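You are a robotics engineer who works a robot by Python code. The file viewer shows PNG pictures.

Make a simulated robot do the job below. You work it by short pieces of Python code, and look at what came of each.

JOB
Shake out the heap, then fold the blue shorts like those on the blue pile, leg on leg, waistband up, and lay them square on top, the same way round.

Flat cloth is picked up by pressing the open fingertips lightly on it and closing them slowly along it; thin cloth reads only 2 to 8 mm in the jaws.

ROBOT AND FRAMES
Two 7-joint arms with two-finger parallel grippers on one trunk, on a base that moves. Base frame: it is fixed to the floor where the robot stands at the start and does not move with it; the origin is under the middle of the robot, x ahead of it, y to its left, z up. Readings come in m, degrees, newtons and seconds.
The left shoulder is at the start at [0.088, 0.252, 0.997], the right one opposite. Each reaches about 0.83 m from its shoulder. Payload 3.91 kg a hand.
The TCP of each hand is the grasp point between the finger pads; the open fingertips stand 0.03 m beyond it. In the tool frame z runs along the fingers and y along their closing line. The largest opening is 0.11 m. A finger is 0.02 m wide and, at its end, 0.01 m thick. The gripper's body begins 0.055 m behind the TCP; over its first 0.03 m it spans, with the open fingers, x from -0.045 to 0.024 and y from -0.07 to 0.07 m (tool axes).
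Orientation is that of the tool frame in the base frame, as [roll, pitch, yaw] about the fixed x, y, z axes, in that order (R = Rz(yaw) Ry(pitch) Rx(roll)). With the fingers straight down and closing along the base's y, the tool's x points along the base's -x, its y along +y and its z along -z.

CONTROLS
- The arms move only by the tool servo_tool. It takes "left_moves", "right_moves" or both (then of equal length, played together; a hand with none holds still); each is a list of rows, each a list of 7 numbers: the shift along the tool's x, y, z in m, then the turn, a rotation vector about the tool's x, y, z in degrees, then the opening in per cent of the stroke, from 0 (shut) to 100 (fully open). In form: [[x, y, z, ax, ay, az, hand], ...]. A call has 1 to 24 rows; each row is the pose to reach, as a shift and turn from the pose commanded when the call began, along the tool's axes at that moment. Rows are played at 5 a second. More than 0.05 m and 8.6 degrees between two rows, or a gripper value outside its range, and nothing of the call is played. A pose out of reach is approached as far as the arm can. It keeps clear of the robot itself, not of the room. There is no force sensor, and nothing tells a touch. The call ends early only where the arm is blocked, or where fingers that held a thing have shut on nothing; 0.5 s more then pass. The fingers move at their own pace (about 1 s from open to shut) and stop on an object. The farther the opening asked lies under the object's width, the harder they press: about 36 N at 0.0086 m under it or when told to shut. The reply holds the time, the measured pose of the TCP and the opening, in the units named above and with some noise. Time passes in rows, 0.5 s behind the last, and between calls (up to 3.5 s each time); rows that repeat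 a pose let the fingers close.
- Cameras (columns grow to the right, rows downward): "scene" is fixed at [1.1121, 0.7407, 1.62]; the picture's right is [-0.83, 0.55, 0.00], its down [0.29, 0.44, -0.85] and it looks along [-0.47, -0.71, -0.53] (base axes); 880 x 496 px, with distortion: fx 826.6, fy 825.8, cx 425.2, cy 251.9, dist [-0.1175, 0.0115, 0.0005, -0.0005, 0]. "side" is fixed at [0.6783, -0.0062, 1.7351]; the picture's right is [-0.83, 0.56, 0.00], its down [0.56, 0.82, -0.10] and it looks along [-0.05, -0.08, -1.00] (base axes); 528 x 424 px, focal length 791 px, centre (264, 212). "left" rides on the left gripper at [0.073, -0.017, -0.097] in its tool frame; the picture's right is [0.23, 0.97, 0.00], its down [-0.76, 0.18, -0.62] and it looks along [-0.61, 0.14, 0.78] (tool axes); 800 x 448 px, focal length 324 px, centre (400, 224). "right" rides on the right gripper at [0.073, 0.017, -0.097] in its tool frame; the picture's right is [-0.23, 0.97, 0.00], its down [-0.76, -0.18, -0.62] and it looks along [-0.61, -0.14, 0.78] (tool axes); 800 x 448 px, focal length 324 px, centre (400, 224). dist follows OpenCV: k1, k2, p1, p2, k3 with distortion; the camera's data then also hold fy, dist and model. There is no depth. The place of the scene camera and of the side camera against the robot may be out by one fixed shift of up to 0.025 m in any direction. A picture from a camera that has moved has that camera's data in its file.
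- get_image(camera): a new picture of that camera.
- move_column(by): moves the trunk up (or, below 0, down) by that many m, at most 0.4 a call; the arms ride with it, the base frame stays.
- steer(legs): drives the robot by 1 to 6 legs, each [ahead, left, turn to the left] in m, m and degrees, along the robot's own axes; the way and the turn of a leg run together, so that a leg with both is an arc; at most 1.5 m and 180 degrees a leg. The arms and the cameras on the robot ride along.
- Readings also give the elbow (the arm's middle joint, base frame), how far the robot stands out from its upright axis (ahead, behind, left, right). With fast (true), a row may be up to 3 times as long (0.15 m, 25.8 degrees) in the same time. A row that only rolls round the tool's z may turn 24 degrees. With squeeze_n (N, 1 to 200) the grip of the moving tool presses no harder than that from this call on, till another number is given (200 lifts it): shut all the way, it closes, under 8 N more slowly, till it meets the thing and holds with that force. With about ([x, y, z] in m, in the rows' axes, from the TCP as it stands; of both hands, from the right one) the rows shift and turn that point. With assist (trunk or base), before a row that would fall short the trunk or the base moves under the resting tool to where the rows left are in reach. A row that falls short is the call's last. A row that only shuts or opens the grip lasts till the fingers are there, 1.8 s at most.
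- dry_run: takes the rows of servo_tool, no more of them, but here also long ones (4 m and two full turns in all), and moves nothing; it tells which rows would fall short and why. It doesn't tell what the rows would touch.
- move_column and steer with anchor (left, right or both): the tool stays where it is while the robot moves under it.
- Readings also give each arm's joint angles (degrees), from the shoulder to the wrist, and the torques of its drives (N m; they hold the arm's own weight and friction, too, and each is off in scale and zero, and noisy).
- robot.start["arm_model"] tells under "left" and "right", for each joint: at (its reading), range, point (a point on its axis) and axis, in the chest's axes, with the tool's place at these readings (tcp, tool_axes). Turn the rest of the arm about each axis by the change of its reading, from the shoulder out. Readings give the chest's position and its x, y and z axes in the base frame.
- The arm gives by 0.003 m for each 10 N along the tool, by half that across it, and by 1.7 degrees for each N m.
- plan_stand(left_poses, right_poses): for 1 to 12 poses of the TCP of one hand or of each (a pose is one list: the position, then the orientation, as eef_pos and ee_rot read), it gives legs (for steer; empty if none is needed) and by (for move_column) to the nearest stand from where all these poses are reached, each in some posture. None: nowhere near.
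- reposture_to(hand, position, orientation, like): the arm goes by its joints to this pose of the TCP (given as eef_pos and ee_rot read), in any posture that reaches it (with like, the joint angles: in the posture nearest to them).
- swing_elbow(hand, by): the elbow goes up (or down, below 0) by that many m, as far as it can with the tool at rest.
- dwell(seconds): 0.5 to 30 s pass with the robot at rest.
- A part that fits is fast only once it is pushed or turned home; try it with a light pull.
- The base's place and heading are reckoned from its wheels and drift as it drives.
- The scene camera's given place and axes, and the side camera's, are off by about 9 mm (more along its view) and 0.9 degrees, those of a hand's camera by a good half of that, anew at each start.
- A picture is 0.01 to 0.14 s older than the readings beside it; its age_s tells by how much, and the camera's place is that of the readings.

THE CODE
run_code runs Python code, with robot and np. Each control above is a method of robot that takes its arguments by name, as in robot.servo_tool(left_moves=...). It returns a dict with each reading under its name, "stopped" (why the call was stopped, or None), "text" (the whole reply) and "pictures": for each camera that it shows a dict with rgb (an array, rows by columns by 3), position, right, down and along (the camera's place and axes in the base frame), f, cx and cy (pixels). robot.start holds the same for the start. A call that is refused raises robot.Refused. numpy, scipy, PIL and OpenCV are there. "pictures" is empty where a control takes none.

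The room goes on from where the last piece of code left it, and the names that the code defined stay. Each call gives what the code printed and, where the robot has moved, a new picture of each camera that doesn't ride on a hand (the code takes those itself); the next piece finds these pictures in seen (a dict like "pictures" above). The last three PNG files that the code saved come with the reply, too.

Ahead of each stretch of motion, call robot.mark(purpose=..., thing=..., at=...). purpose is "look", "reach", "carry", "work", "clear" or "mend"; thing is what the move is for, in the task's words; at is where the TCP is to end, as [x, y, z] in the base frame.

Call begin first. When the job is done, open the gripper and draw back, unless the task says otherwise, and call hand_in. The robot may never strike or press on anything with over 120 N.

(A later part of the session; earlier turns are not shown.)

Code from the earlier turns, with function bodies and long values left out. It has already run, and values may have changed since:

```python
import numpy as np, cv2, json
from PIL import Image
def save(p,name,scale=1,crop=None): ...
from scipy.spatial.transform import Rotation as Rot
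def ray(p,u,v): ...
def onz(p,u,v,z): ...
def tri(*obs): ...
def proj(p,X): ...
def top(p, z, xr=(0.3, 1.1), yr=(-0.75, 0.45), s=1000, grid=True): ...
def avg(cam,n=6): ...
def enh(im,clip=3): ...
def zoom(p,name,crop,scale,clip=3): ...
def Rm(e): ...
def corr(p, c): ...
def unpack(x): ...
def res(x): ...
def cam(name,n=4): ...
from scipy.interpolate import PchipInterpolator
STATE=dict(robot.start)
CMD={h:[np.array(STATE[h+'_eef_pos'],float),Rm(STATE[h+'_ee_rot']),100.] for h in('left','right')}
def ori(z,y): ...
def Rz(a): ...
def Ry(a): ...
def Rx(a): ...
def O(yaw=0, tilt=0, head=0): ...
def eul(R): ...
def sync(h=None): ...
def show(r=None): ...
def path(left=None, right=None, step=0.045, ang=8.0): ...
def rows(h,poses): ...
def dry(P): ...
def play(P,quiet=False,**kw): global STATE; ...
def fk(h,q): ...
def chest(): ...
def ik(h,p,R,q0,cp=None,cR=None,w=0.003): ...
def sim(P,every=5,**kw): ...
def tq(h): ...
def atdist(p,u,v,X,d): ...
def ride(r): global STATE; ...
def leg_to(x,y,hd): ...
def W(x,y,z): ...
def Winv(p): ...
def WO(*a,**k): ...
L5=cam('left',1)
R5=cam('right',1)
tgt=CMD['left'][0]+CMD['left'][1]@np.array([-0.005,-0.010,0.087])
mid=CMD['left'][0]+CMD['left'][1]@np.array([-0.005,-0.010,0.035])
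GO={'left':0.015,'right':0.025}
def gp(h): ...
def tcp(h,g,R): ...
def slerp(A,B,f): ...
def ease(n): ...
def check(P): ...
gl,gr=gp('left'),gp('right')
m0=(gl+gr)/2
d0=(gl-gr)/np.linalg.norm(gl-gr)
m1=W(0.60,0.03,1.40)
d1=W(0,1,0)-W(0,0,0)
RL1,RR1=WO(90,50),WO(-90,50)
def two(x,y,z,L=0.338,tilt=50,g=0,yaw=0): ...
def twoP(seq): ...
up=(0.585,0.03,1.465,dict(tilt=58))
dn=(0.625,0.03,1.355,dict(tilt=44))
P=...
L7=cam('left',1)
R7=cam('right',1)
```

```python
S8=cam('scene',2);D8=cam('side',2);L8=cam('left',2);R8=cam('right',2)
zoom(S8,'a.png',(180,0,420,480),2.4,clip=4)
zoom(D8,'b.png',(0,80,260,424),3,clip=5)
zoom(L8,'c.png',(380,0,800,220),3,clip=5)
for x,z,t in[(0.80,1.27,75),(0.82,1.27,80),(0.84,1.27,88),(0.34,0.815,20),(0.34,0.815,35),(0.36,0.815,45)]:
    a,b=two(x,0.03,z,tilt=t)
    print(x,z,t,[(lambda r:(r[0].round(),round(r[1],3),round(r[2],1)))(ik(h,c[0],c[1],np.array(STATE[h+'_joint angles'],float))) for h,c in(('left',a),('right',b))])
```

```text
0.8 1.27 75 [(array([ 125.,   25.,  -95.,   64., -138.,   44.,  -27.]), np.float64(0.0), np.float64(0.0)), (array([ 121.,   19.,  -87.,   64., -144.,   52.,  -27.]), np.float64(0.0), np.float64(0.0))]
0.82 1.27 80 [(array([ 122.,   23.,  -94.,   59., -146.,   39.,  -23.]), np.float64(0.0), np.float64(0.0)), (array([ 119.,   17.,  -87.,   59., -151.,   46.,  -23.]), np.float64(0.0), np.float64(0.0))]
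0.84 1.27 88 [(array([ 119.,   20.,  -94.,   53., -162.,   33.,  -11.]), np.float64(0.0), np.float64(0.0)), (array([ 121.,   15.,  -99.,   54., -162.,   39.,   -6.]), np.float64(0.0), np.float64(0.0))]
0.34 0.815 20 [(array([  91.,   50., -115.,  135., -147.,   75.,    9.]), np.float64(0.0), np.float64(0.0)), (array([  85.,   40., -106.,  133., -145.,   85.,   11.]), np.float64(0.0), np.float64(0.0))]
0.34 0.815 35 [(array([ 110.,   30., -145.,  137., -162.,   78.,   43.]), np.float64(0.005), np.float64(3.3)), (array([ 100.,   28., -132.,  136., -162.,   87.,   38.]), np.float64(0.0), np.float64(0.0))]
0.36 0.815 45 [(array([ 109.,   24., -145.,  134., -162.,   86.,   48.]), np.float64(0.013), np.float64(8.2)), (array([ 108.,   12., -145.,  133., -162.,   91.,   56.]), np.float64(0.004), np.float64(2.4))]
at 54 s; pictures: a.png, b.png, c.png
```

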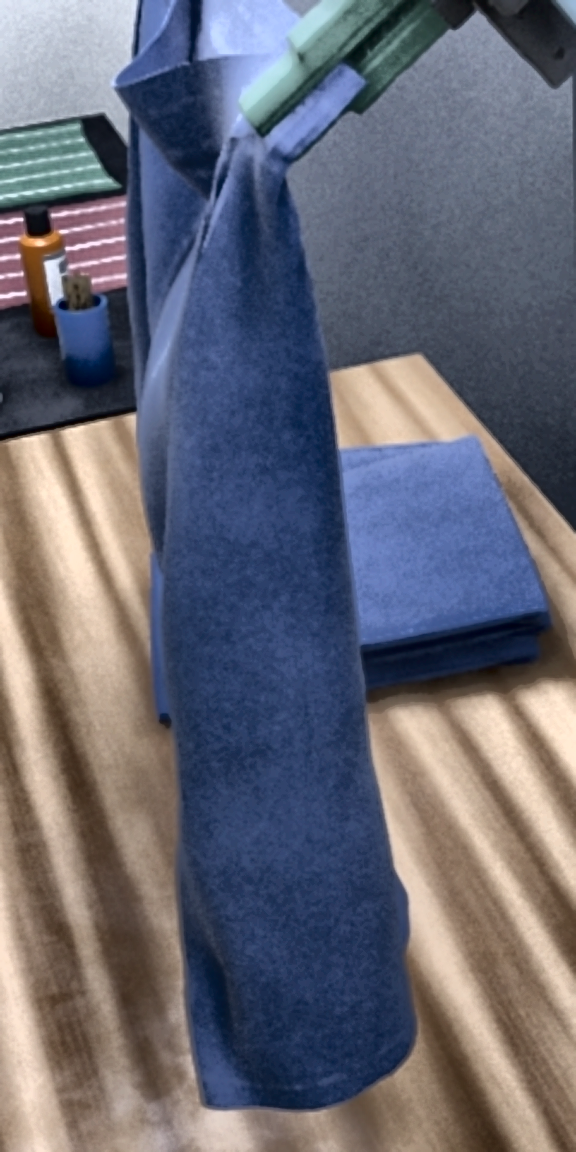

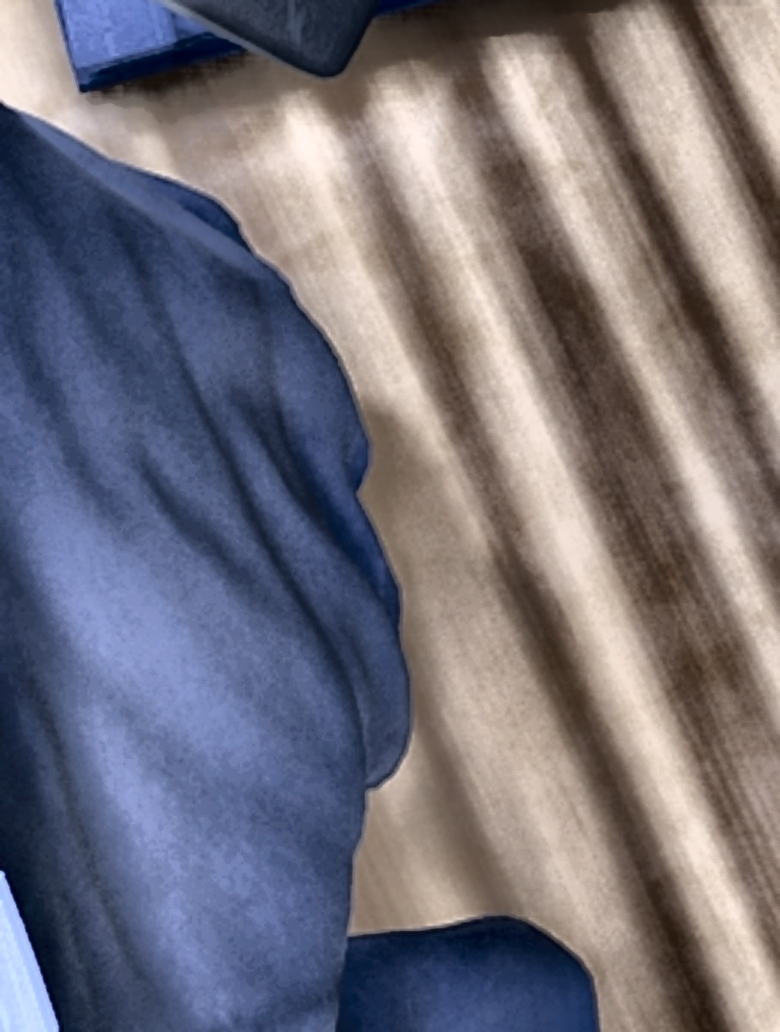

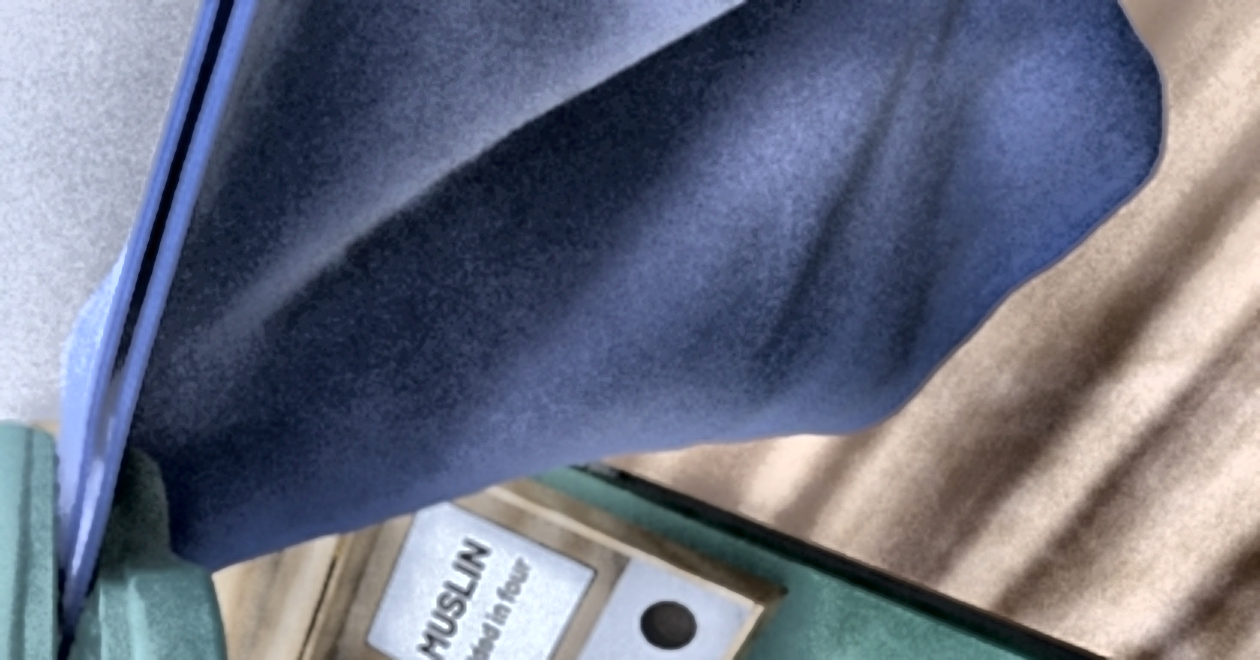

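```python
def spline(keys,step=0.04,ang=7.5,angcols=()):
    K=np.array(keys,float);s=np.r_[0,np.cumsum(np.maximum(np.linalg.norm(np.diff(K[:,:3],axis=0),axis=1),1e-3))]
    f=PchipInterpolator(s,K);n=int(np.ceil(s[-1]/step*1.25));return f(ease(n)*s[-1])
K=spline([(0.62,.03,1.37,50),(0.75,.035,1.36,68),(0.85,.035,1.32,80),(0.845,.035,1.27,80),(0.76,.035,1.17,72),(0.60,.035,1.02,52),(0.45,.035,0.89,34),(0.345,.035,0.822,22)],step=0.04)
P=twoP([(k[0],k[1],k[2],dict(tilt=k[3],yaw=-1.5*min(1,(i+1)/8))) for i,k in enumerate(K)])
check(P);print(len(K));sim(P,every=6);r=dry(P)
```

```text
left max step 0.04 4.5
right max step 0.04 4.5
31
left 5 [0.961 0.078 1.364] [ 135.   25.  -93.   62. -119.   53.  -43.] 0.0 0.0
left 11 [1.016 0.062 1.226] [ 118.   25.  -94.   60. -148.   38.  -23.] 0.0 0.0
left 17 [0.853 0.108 1.069] [ 112.   44.  -98.  105. -147.   61.  -11.] 0.0 0.0
left 23 [0.703 0.15  0.93 ] [ 102.   50. -105.  126. -146.   71.   -2.] 0.0 0.0
left 29 [0.584 0.183 0.844] [  92.   52. -112.  134. -149.   75.    6.] 0.0 0.0
left 30 [0.57  0.187 0.836] [  91.   51. -113.  135. -149.   75.    6.] 0.0 0.0
right 5 [ 0.854 -0.243  1.367] [ 131.   18.  -84.   63. -129.   63.  -37.] 0.0 0.0
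right 11 [ 0.906 -0.258  1.228] [ 116.   18.  -90.   63. -154.   50.  -18.] 0.0 0.0
right 17 [ 0.745 -0.212  1.074] [ 109.   34.  -93.  106. -149.   74.   -6.] 0.0 0.0
right 23 [ 0.597 -0.171  0.938] [  98.   38.  -99.  125. -146.   84.    5.] 0.0 0.0
right 29 [ 0.48  -0.138  0.853] [  87.   38. -105.  133. -146.   87.   14.] 0.0 0.0
right 30 [ 0.467 -0.135  0.845] [  86.   38. -106.  134. -147.   88.   15.] 0.0 0.0
31 rows: every row is in reach
at 56 s; pictures: scene, side
```

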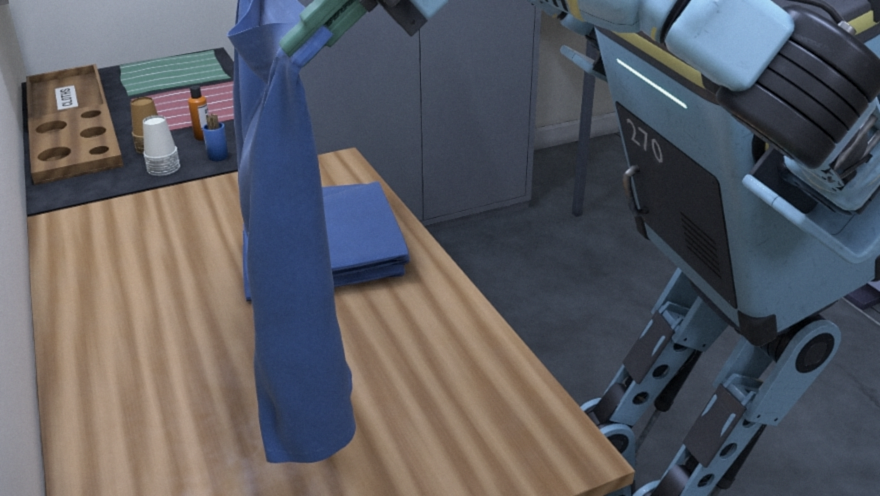

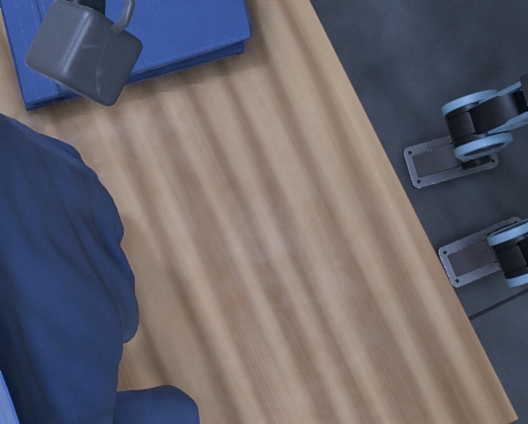

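```python
robot.mark(purpose='work',thing='blue shorts, lay out flat',at=P['left'][-1][0].tolist())
play({h:P[h][:23] for h in P})
S8=cam('scene',2);D8=cam('side',2);L8=cam('left',2);R8=cam('right',2)
save(enh(L8['rgb']),'a.png',1.4);save(enh(R8['rgb']),'b.png',1.4)
```

```text
t 61.0 stopped None base [0.1841, 0.0839, -15.7] chest [0.207, 0.0787, 1.2072]
  left [0.7256, 0.1434, 0.9525] [-137.9, 0.0, -107.3] w 0.0032 err [-0.0004 -0.0002  0.0018] q [105.1, 49.7, -105.7, 123.8, -146.9, 69.3, -1.7]
  right [0.6183, -0.1763, 0.9595] [138.3, -0.1, 72.7] w 0.0031 err [-0.0015  0.001   0.0013] q [100.2, 37.7, -98.9, 123.5, -146.2, 83.4, 4.6]
at 61 s; pictures: scene, side, a.png, b.png
```

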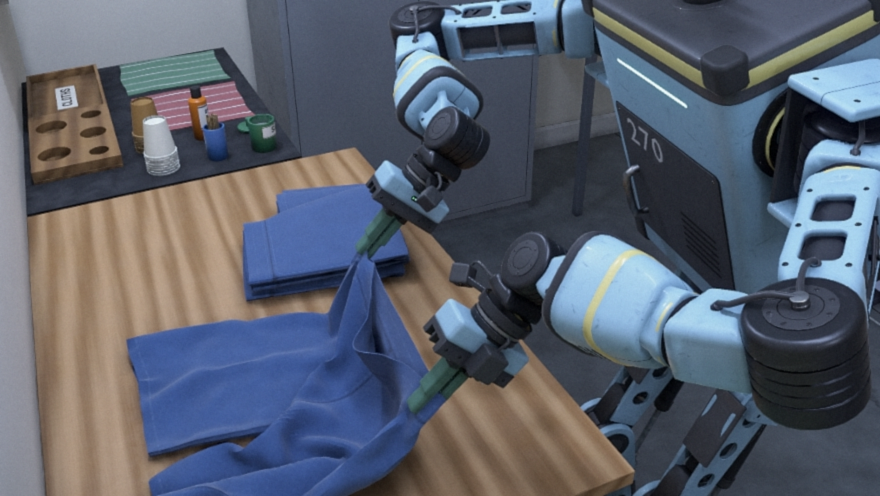

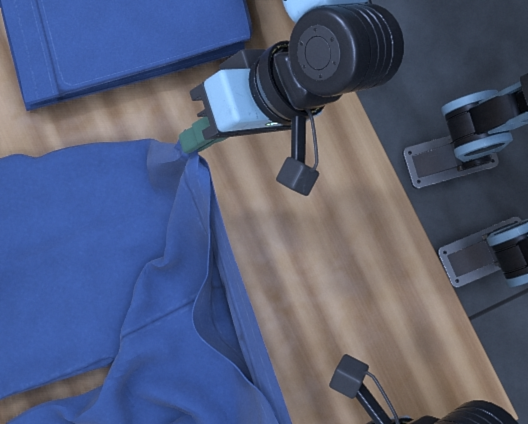

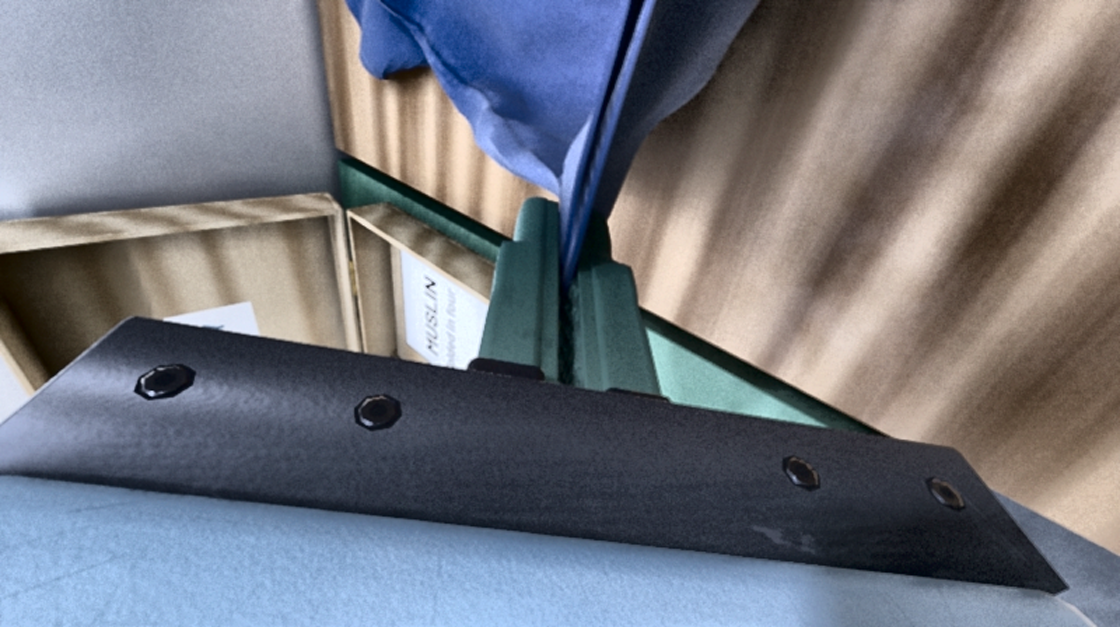

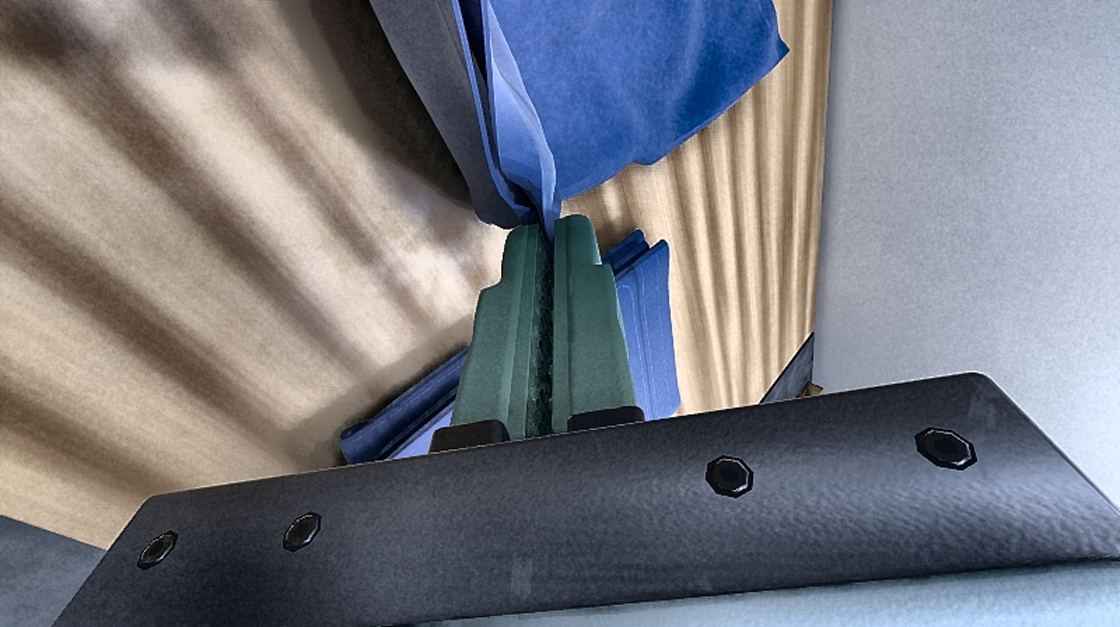

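```python
FR0=np.array([0.184,0.084,0.]);FH=-15.7   # fixed work frame: the laying stand
def F(x,y,z): return FR0+Rz(FH)@np.array([x,y,z])
def Finv(p): return Rz(-FH)@(np.array(p)-FR0)
def ftop(p,z=0.8,xr=(0.2,1.05),yr=(-0.65,0.45),s=1000,clip=3):
    xs=np.arange(xr[1],xr[0],-1/s);ys=np.arange(yr[1],yr[0],-1/s)
    Y,X=np.meshgrid(ys,xs);Pw=np.stack([X,Y,np.full_like(X,z)],-1)@Rz(FH).T+FR0
    uv=proj(p,Pw).astype(np.float32);uv[((Pw-p['position'])@p['along'])<0.01]=-10
    im=cv2.remap(p['rgb'],uv[...,0],uv[...,1],cv2.INTER_CUBIC)
    if clip: im=enh(im,clip)
    for x in np.arange(np.ceil(xr[0]*10-1e-6)/10,xr[1],0.1):
        r=int(round((xr[1]-x)*s));cv2.putText(im,'%.1f'%x,(2,r-2),0,0.45,(255,255,0),1)
        for y in np.arange(np.ceil(yr[0]*10-1e-6)/10,yr[1],0.1): cv2.drawMarker(im,(int(round((yr[1]-y)*s)),r),(255,255,0),0,7,1)
    for y in np.arange(np.ceil(yr[0]*10-1e-6)/10,yr[1],0.1): cv2.putText(im,'%.1f'%y,(int((yr[1]-y)*s)-12,12),0,0.45,(255,255,0),1)
    return im
Image.fromarray(ftop(S8)).save('a.png');Image.fromarray(ftop(D8)).save('b.png')
zoom(S8,'c.png',(110,230,470,496),3.3)
```

```text
at 61 s; pictures: a.png, b.png, c.png
```

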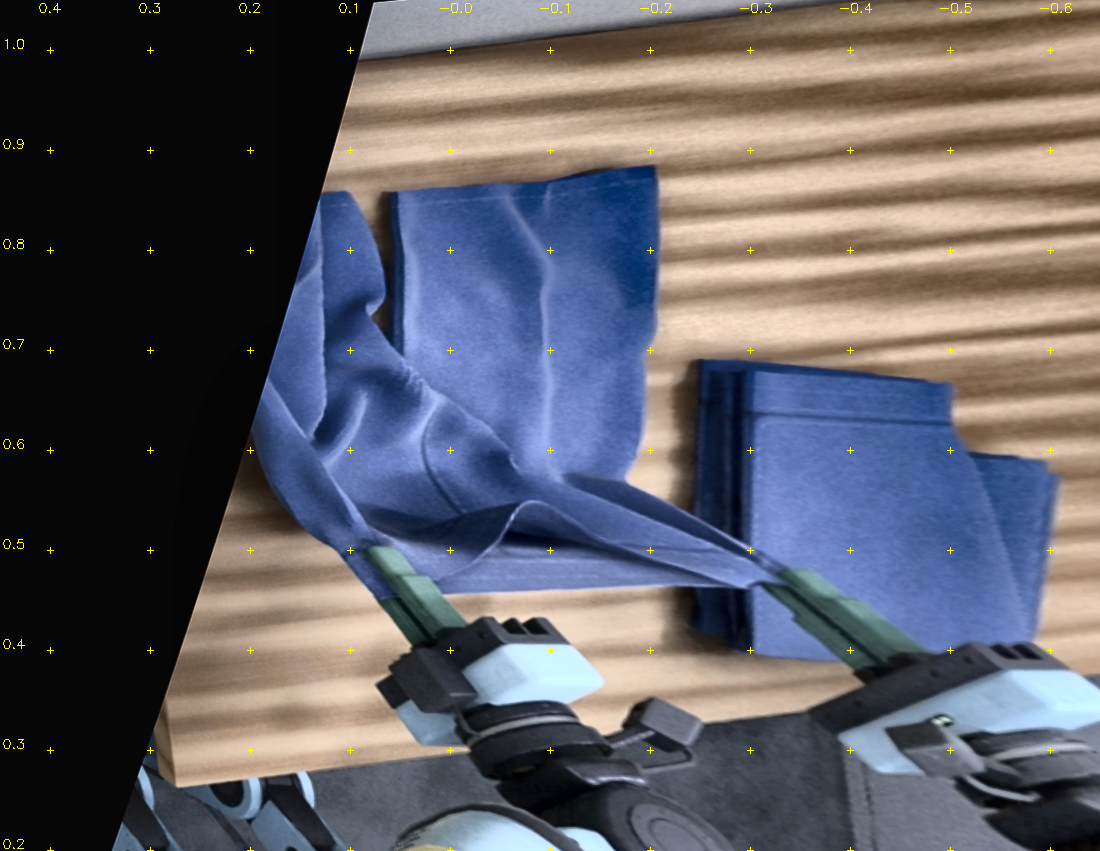

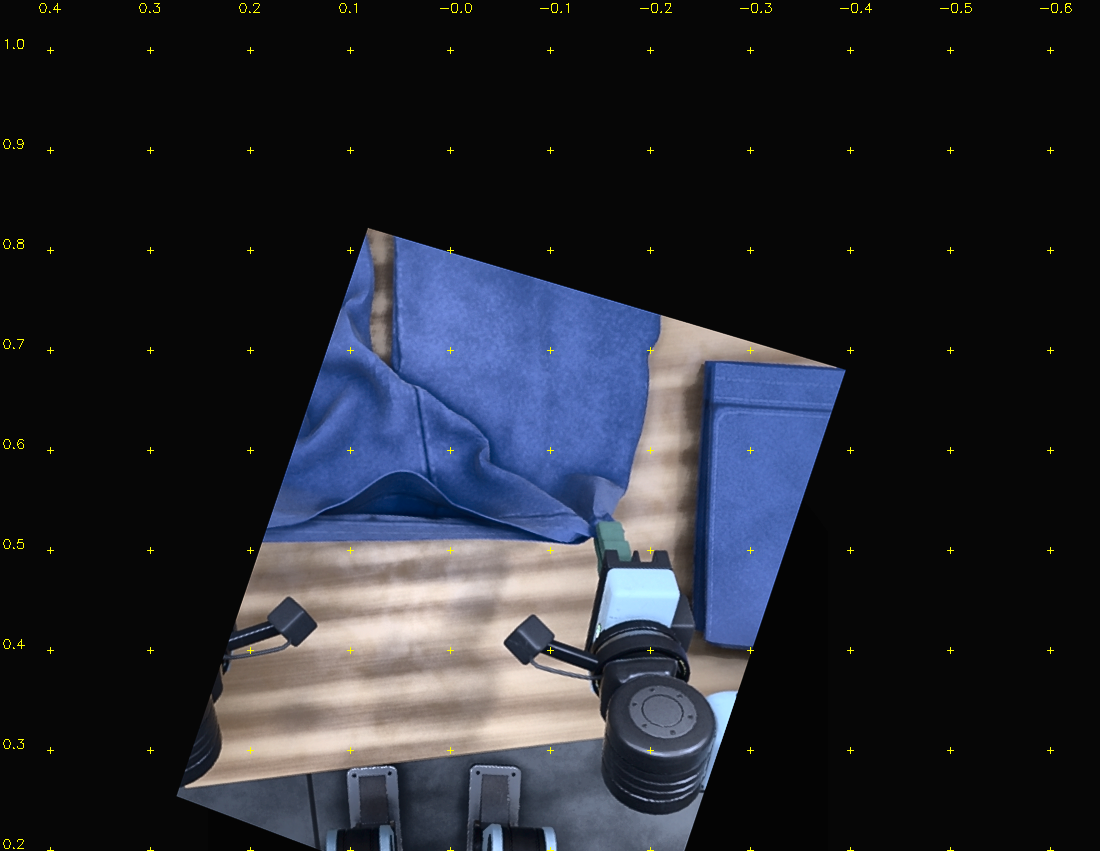

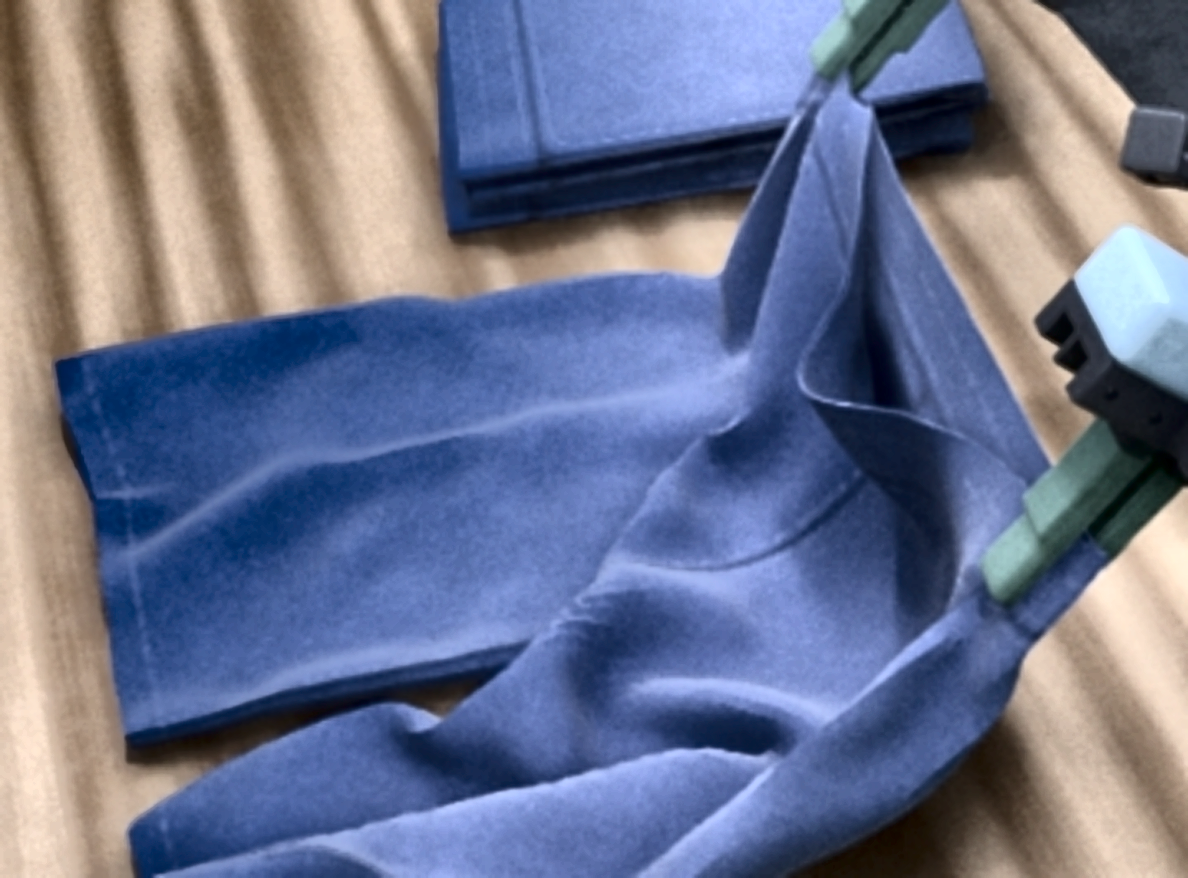

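```python
play({h:P[h][23:] for h in P})
S8=cam('scene',2);D8=cam('side',2);L8=cam('left',2);R8=cam('right',2)
Image.fromarray(ftop(D8)).save('a.png');zoom(S8,'b.png',(140,230,620,496),2.6)
```

```text
t 63.5 stopped None base [0.1841, 0.0839, -15.7] chest [0.2074, 0.0785, 1.2066]
  left [0.5705, 0.1868, 0.8371] [-157.3, -0.1, -107.0] w 0.0032 err [ 0.0002 -0.0004  0.0012] q [92.4, 51.1, -114.9, 135.4, -149.8, 74.5, 8.0]
  right [0.4667, -0.1338, 0.8463] [157.7, -0.2, 72.6] w 0.0031 err [-0.0001  0.0007  0.0011] q [86.0, 37.8, -106.4, 134.4, -147.0, 87.8, 15.3]
at 63 s; pictures: scene, side, a.png, b.png
```

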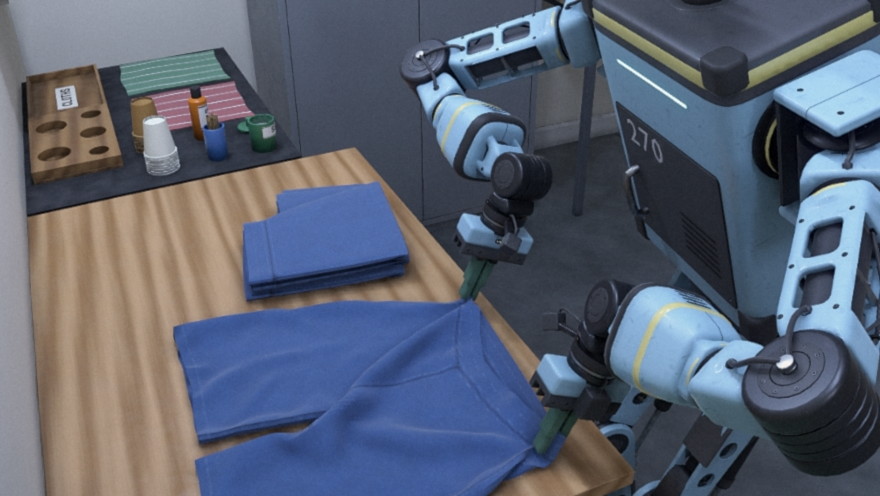

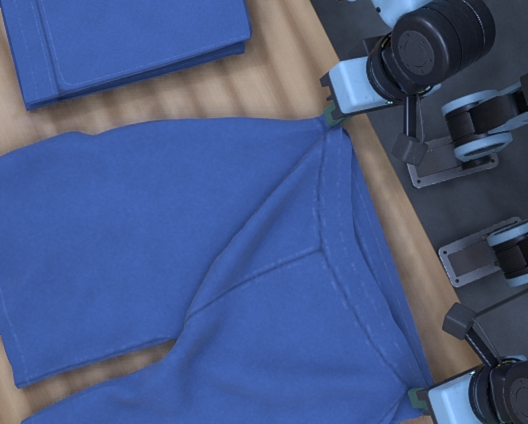

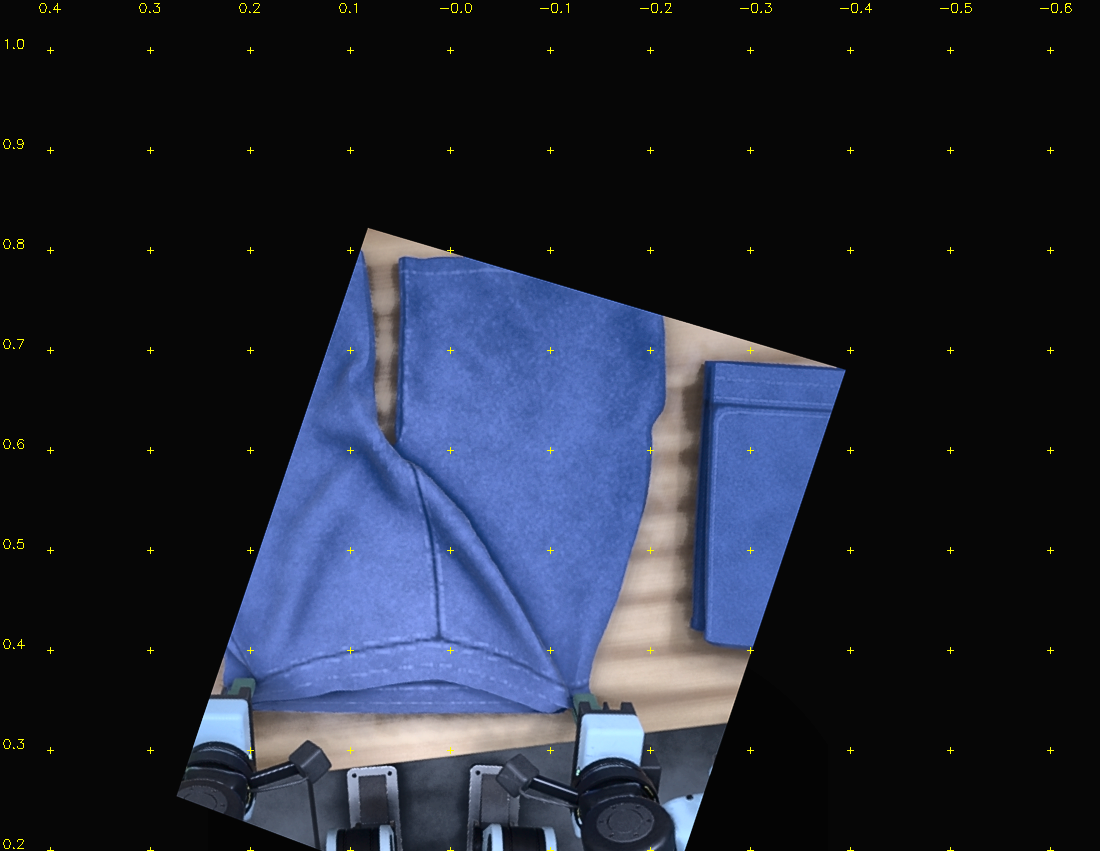

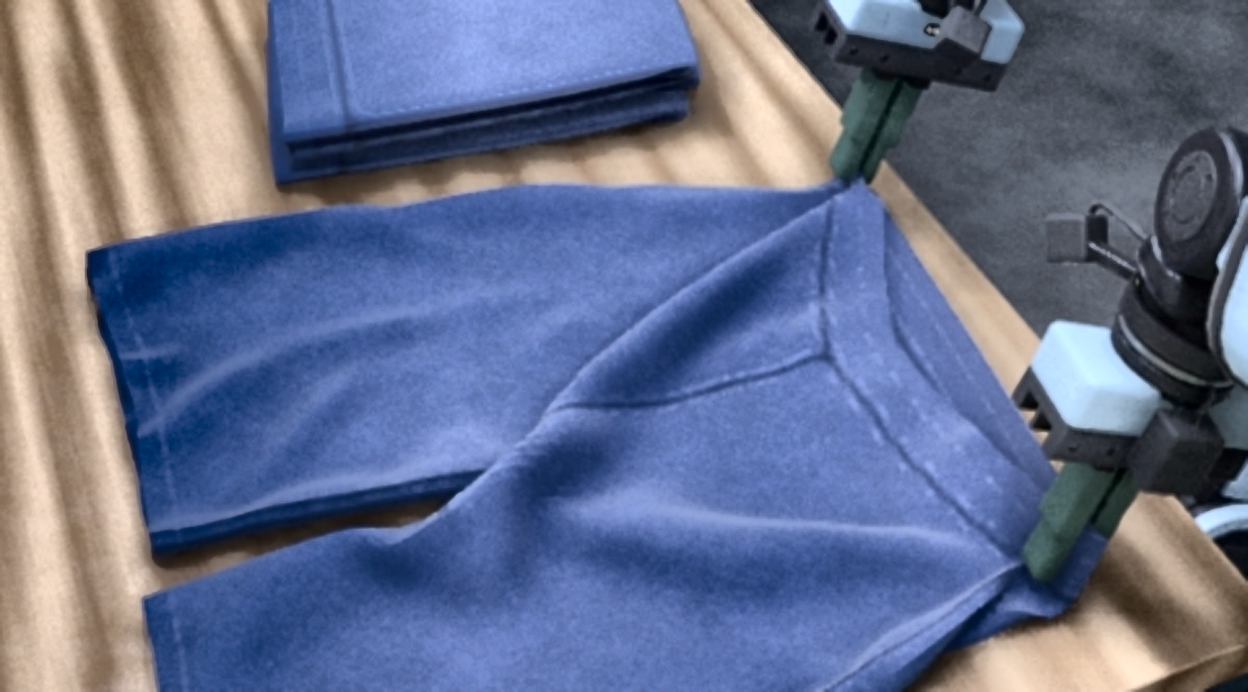

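```python
def FO(*a,**k): return Rz(FH)@O(*a,**k)
pl,pr=CMD['left'][0].copy(),CMD['right'][0].copy();zl,zr=CMD['left'][1][:,2],CMD['right'][1][:,2]
P=path(left=[(pl+[0,0,0.005],None,35,3),(pl-zl*0.05+[0,0,0.005],None,45,2),(F(0.42,0.22,1.03),FO(20,8),55)],
       right=[(pr,None,35,3),(pr-zr*0.04,None,45,2),(F(0.42,-0.17,1.03),FO(-40,8),55)])
sim(P)
robot.mark(purpose='clear',thing='blue shorts',at=F(0.42,0.22,1.03).tolist())
play(P)
S9=cam('scene',3);D9=cam('side',3);L9=cam('left',3);R9=cam('right',3)
save(enh(L9['rgb']),'a.png',1.5);save(enh(R9['rgb']),'b.png',1.5);Image.fromarray(ftop(L9)).save('c.png')
```

```text
left 4 [0.552 0.193 0.887] [  96.   53. -110.  142. -141.   80.    6.] 0.008 1.3
left 9 [0.605 0.187 0.967] [ 112.   57. -104.  136. -111.   76.  -47.] 0.0 0.0
left 13 [0.648 0.182 1.03 ] [ 121.   53. -100.  124.  -92.   83.  -88.] 0.0 0.0
right 4 [ 0.452 -0.13   0.882] [  89.   38. -104.  140. -142.   93.   17.] 0.0 0.0
right 9 [ 0.502 -0.165  0.964] [ 105.   45.  -96.  135. -113.   84.  -26.] 0.0 0.0
right 13 [ 0.542 -0.193  1.03 ] [114.  45. -91. 123. -95.  88. -62.] 0.0 0.0
t 66.8 stopped None base [0.1841, 0.0839, -15.7] chest [0.2067, 0.0787, 1.2081]
  left [0.6472, 0.1824, 1.0311] [-177.2, 7.6, -175.5] w 0.0612 err [-0.0007  0.0003  0.0011] q [125.1, 52.1, -105.1, 124.4, -91.1, 79.9, -88.3]
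  right [0.5414, -0.1932, 1.0315] [174.8, 6.2, 123.9] w 0.0596 err [-0.0009  0.0001  0.0015] q [115.2, 44.7, -93.3, 122.8, -94.0, 86.8, -61.7]
at 67 s; pictures: scene, side, a.png, b.png, c.png
```

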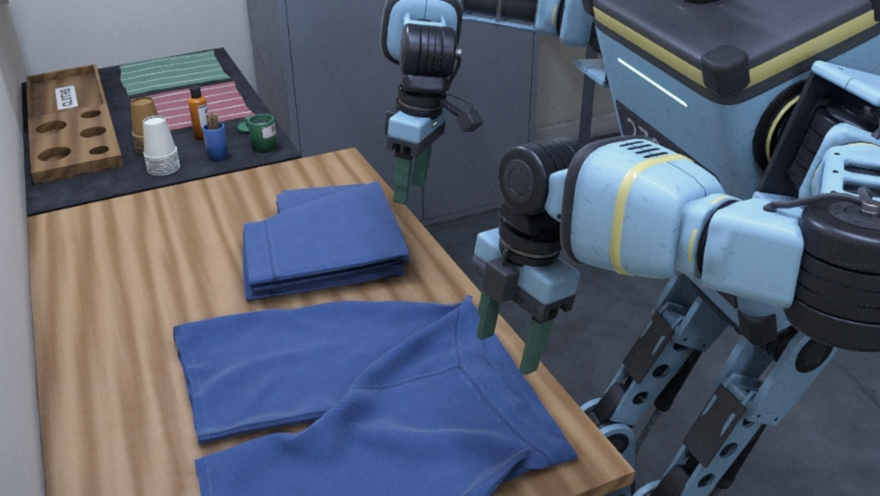

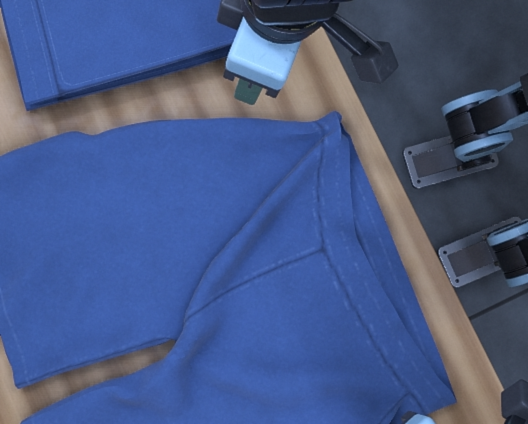

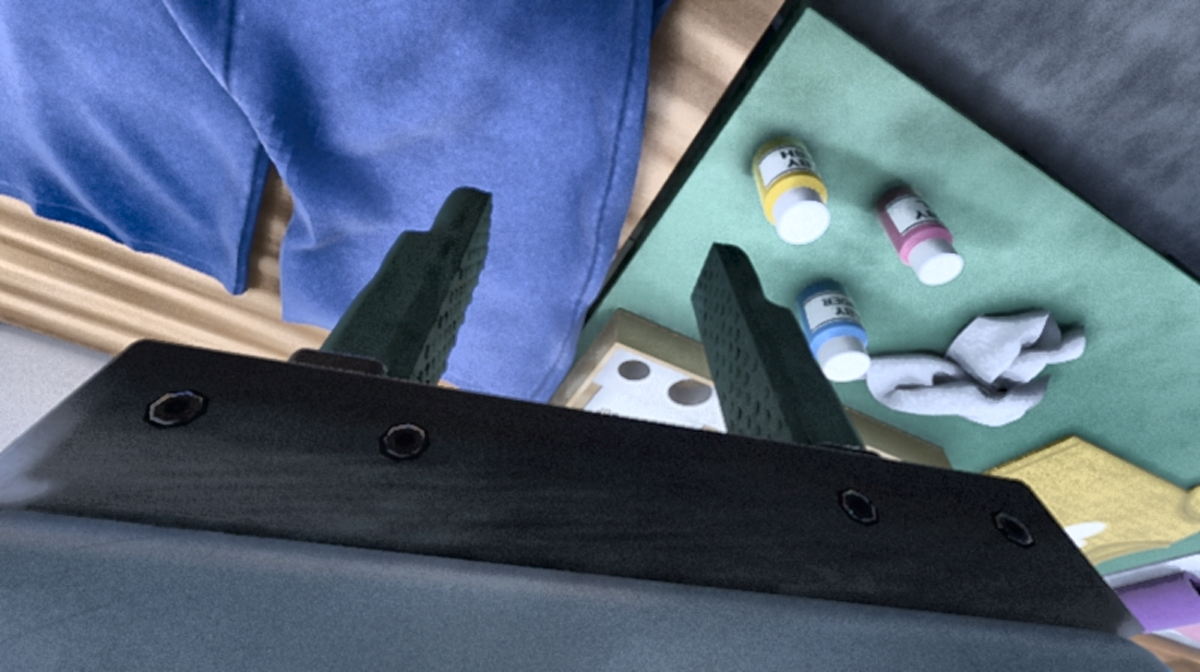

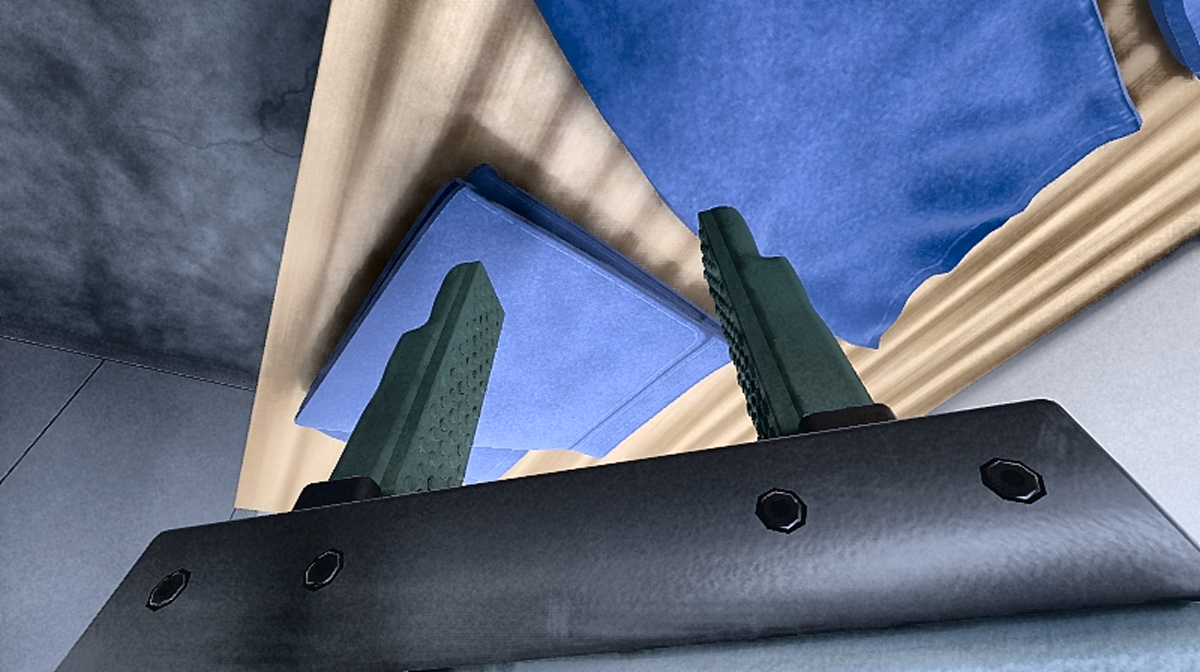

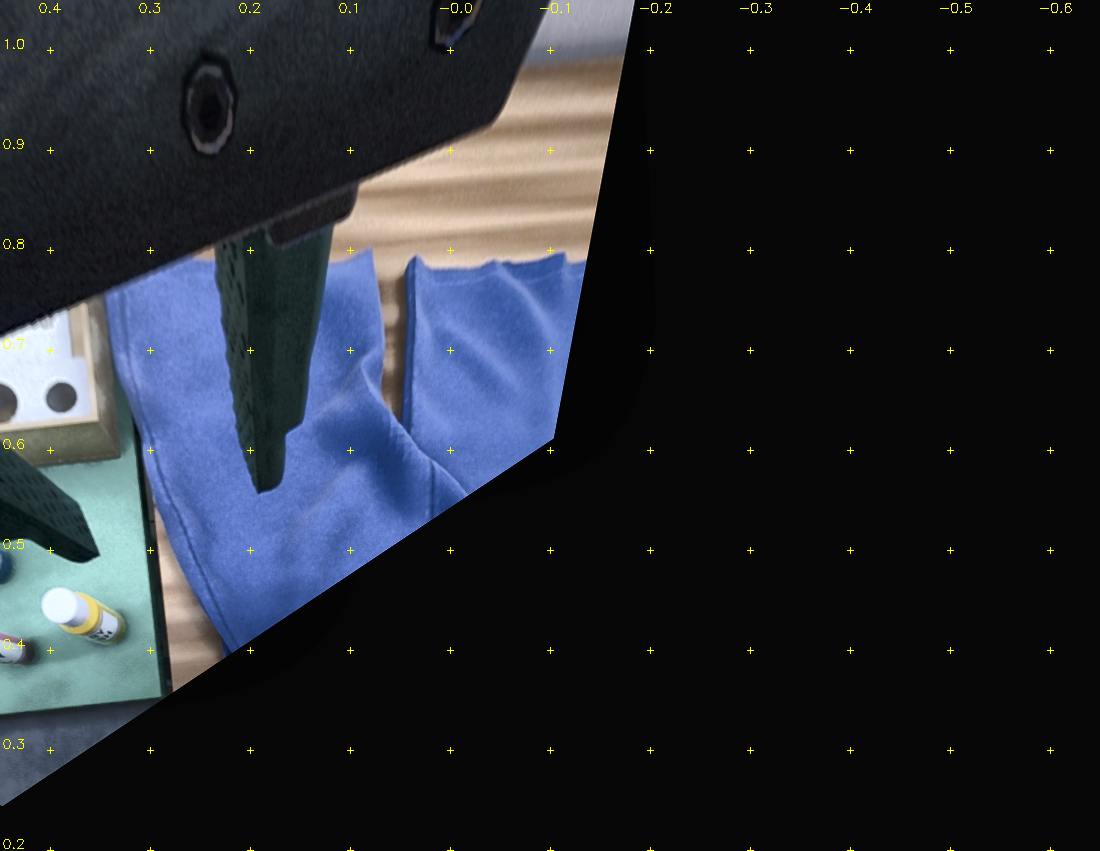

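```python
Image.fromarray(ftop(D9,0.802,(0.28,0.85),(-0.27,0.33),1900,clip=4)).save('a.png')
zoom(S9,'b.png',(400,280,620,496),5,clip=4)
zoom(R5,'c.png',(0,60,340,320),3.5)
X,e=tri((R5,452/1.5,322/1.5),(L9,617/1.5,345/1.5));print('box rim corner',Finv(X).round(3),e)
X2,e=tri((R5,358/1.5,197/1.5),(L5,65/1.6,281/1.6));print('hinge',Finv(X2).round(3),e, Finv(onz(R5,358/1.5,197/1.5,X[2])).round(3))
for uv in[(186,155),(168,117),(345,172)]:
    o,d=ray(R5,uv[0]/1.5,uv[1]/1.5);o=Finv(o);d=Rz(-FH)@d;t=(0.37-o[1])/d[1];print(uv,(o+d*t).round(3))
```

```text
box rim corner [0.611 0.329 0.815] [0.0168, 0.0168]
hinge [0.867 0.371 0.804] [0.0011, 0.0011] [0.862 0.362 0.815]
(186, 155) [0.905 0.37  1.068]
(168, 117) [0.952 0.37  1.065]
(345, 172) [0.911 0.37  0.805]
at 67 s; pictures: a.png, b.png, c.png
```

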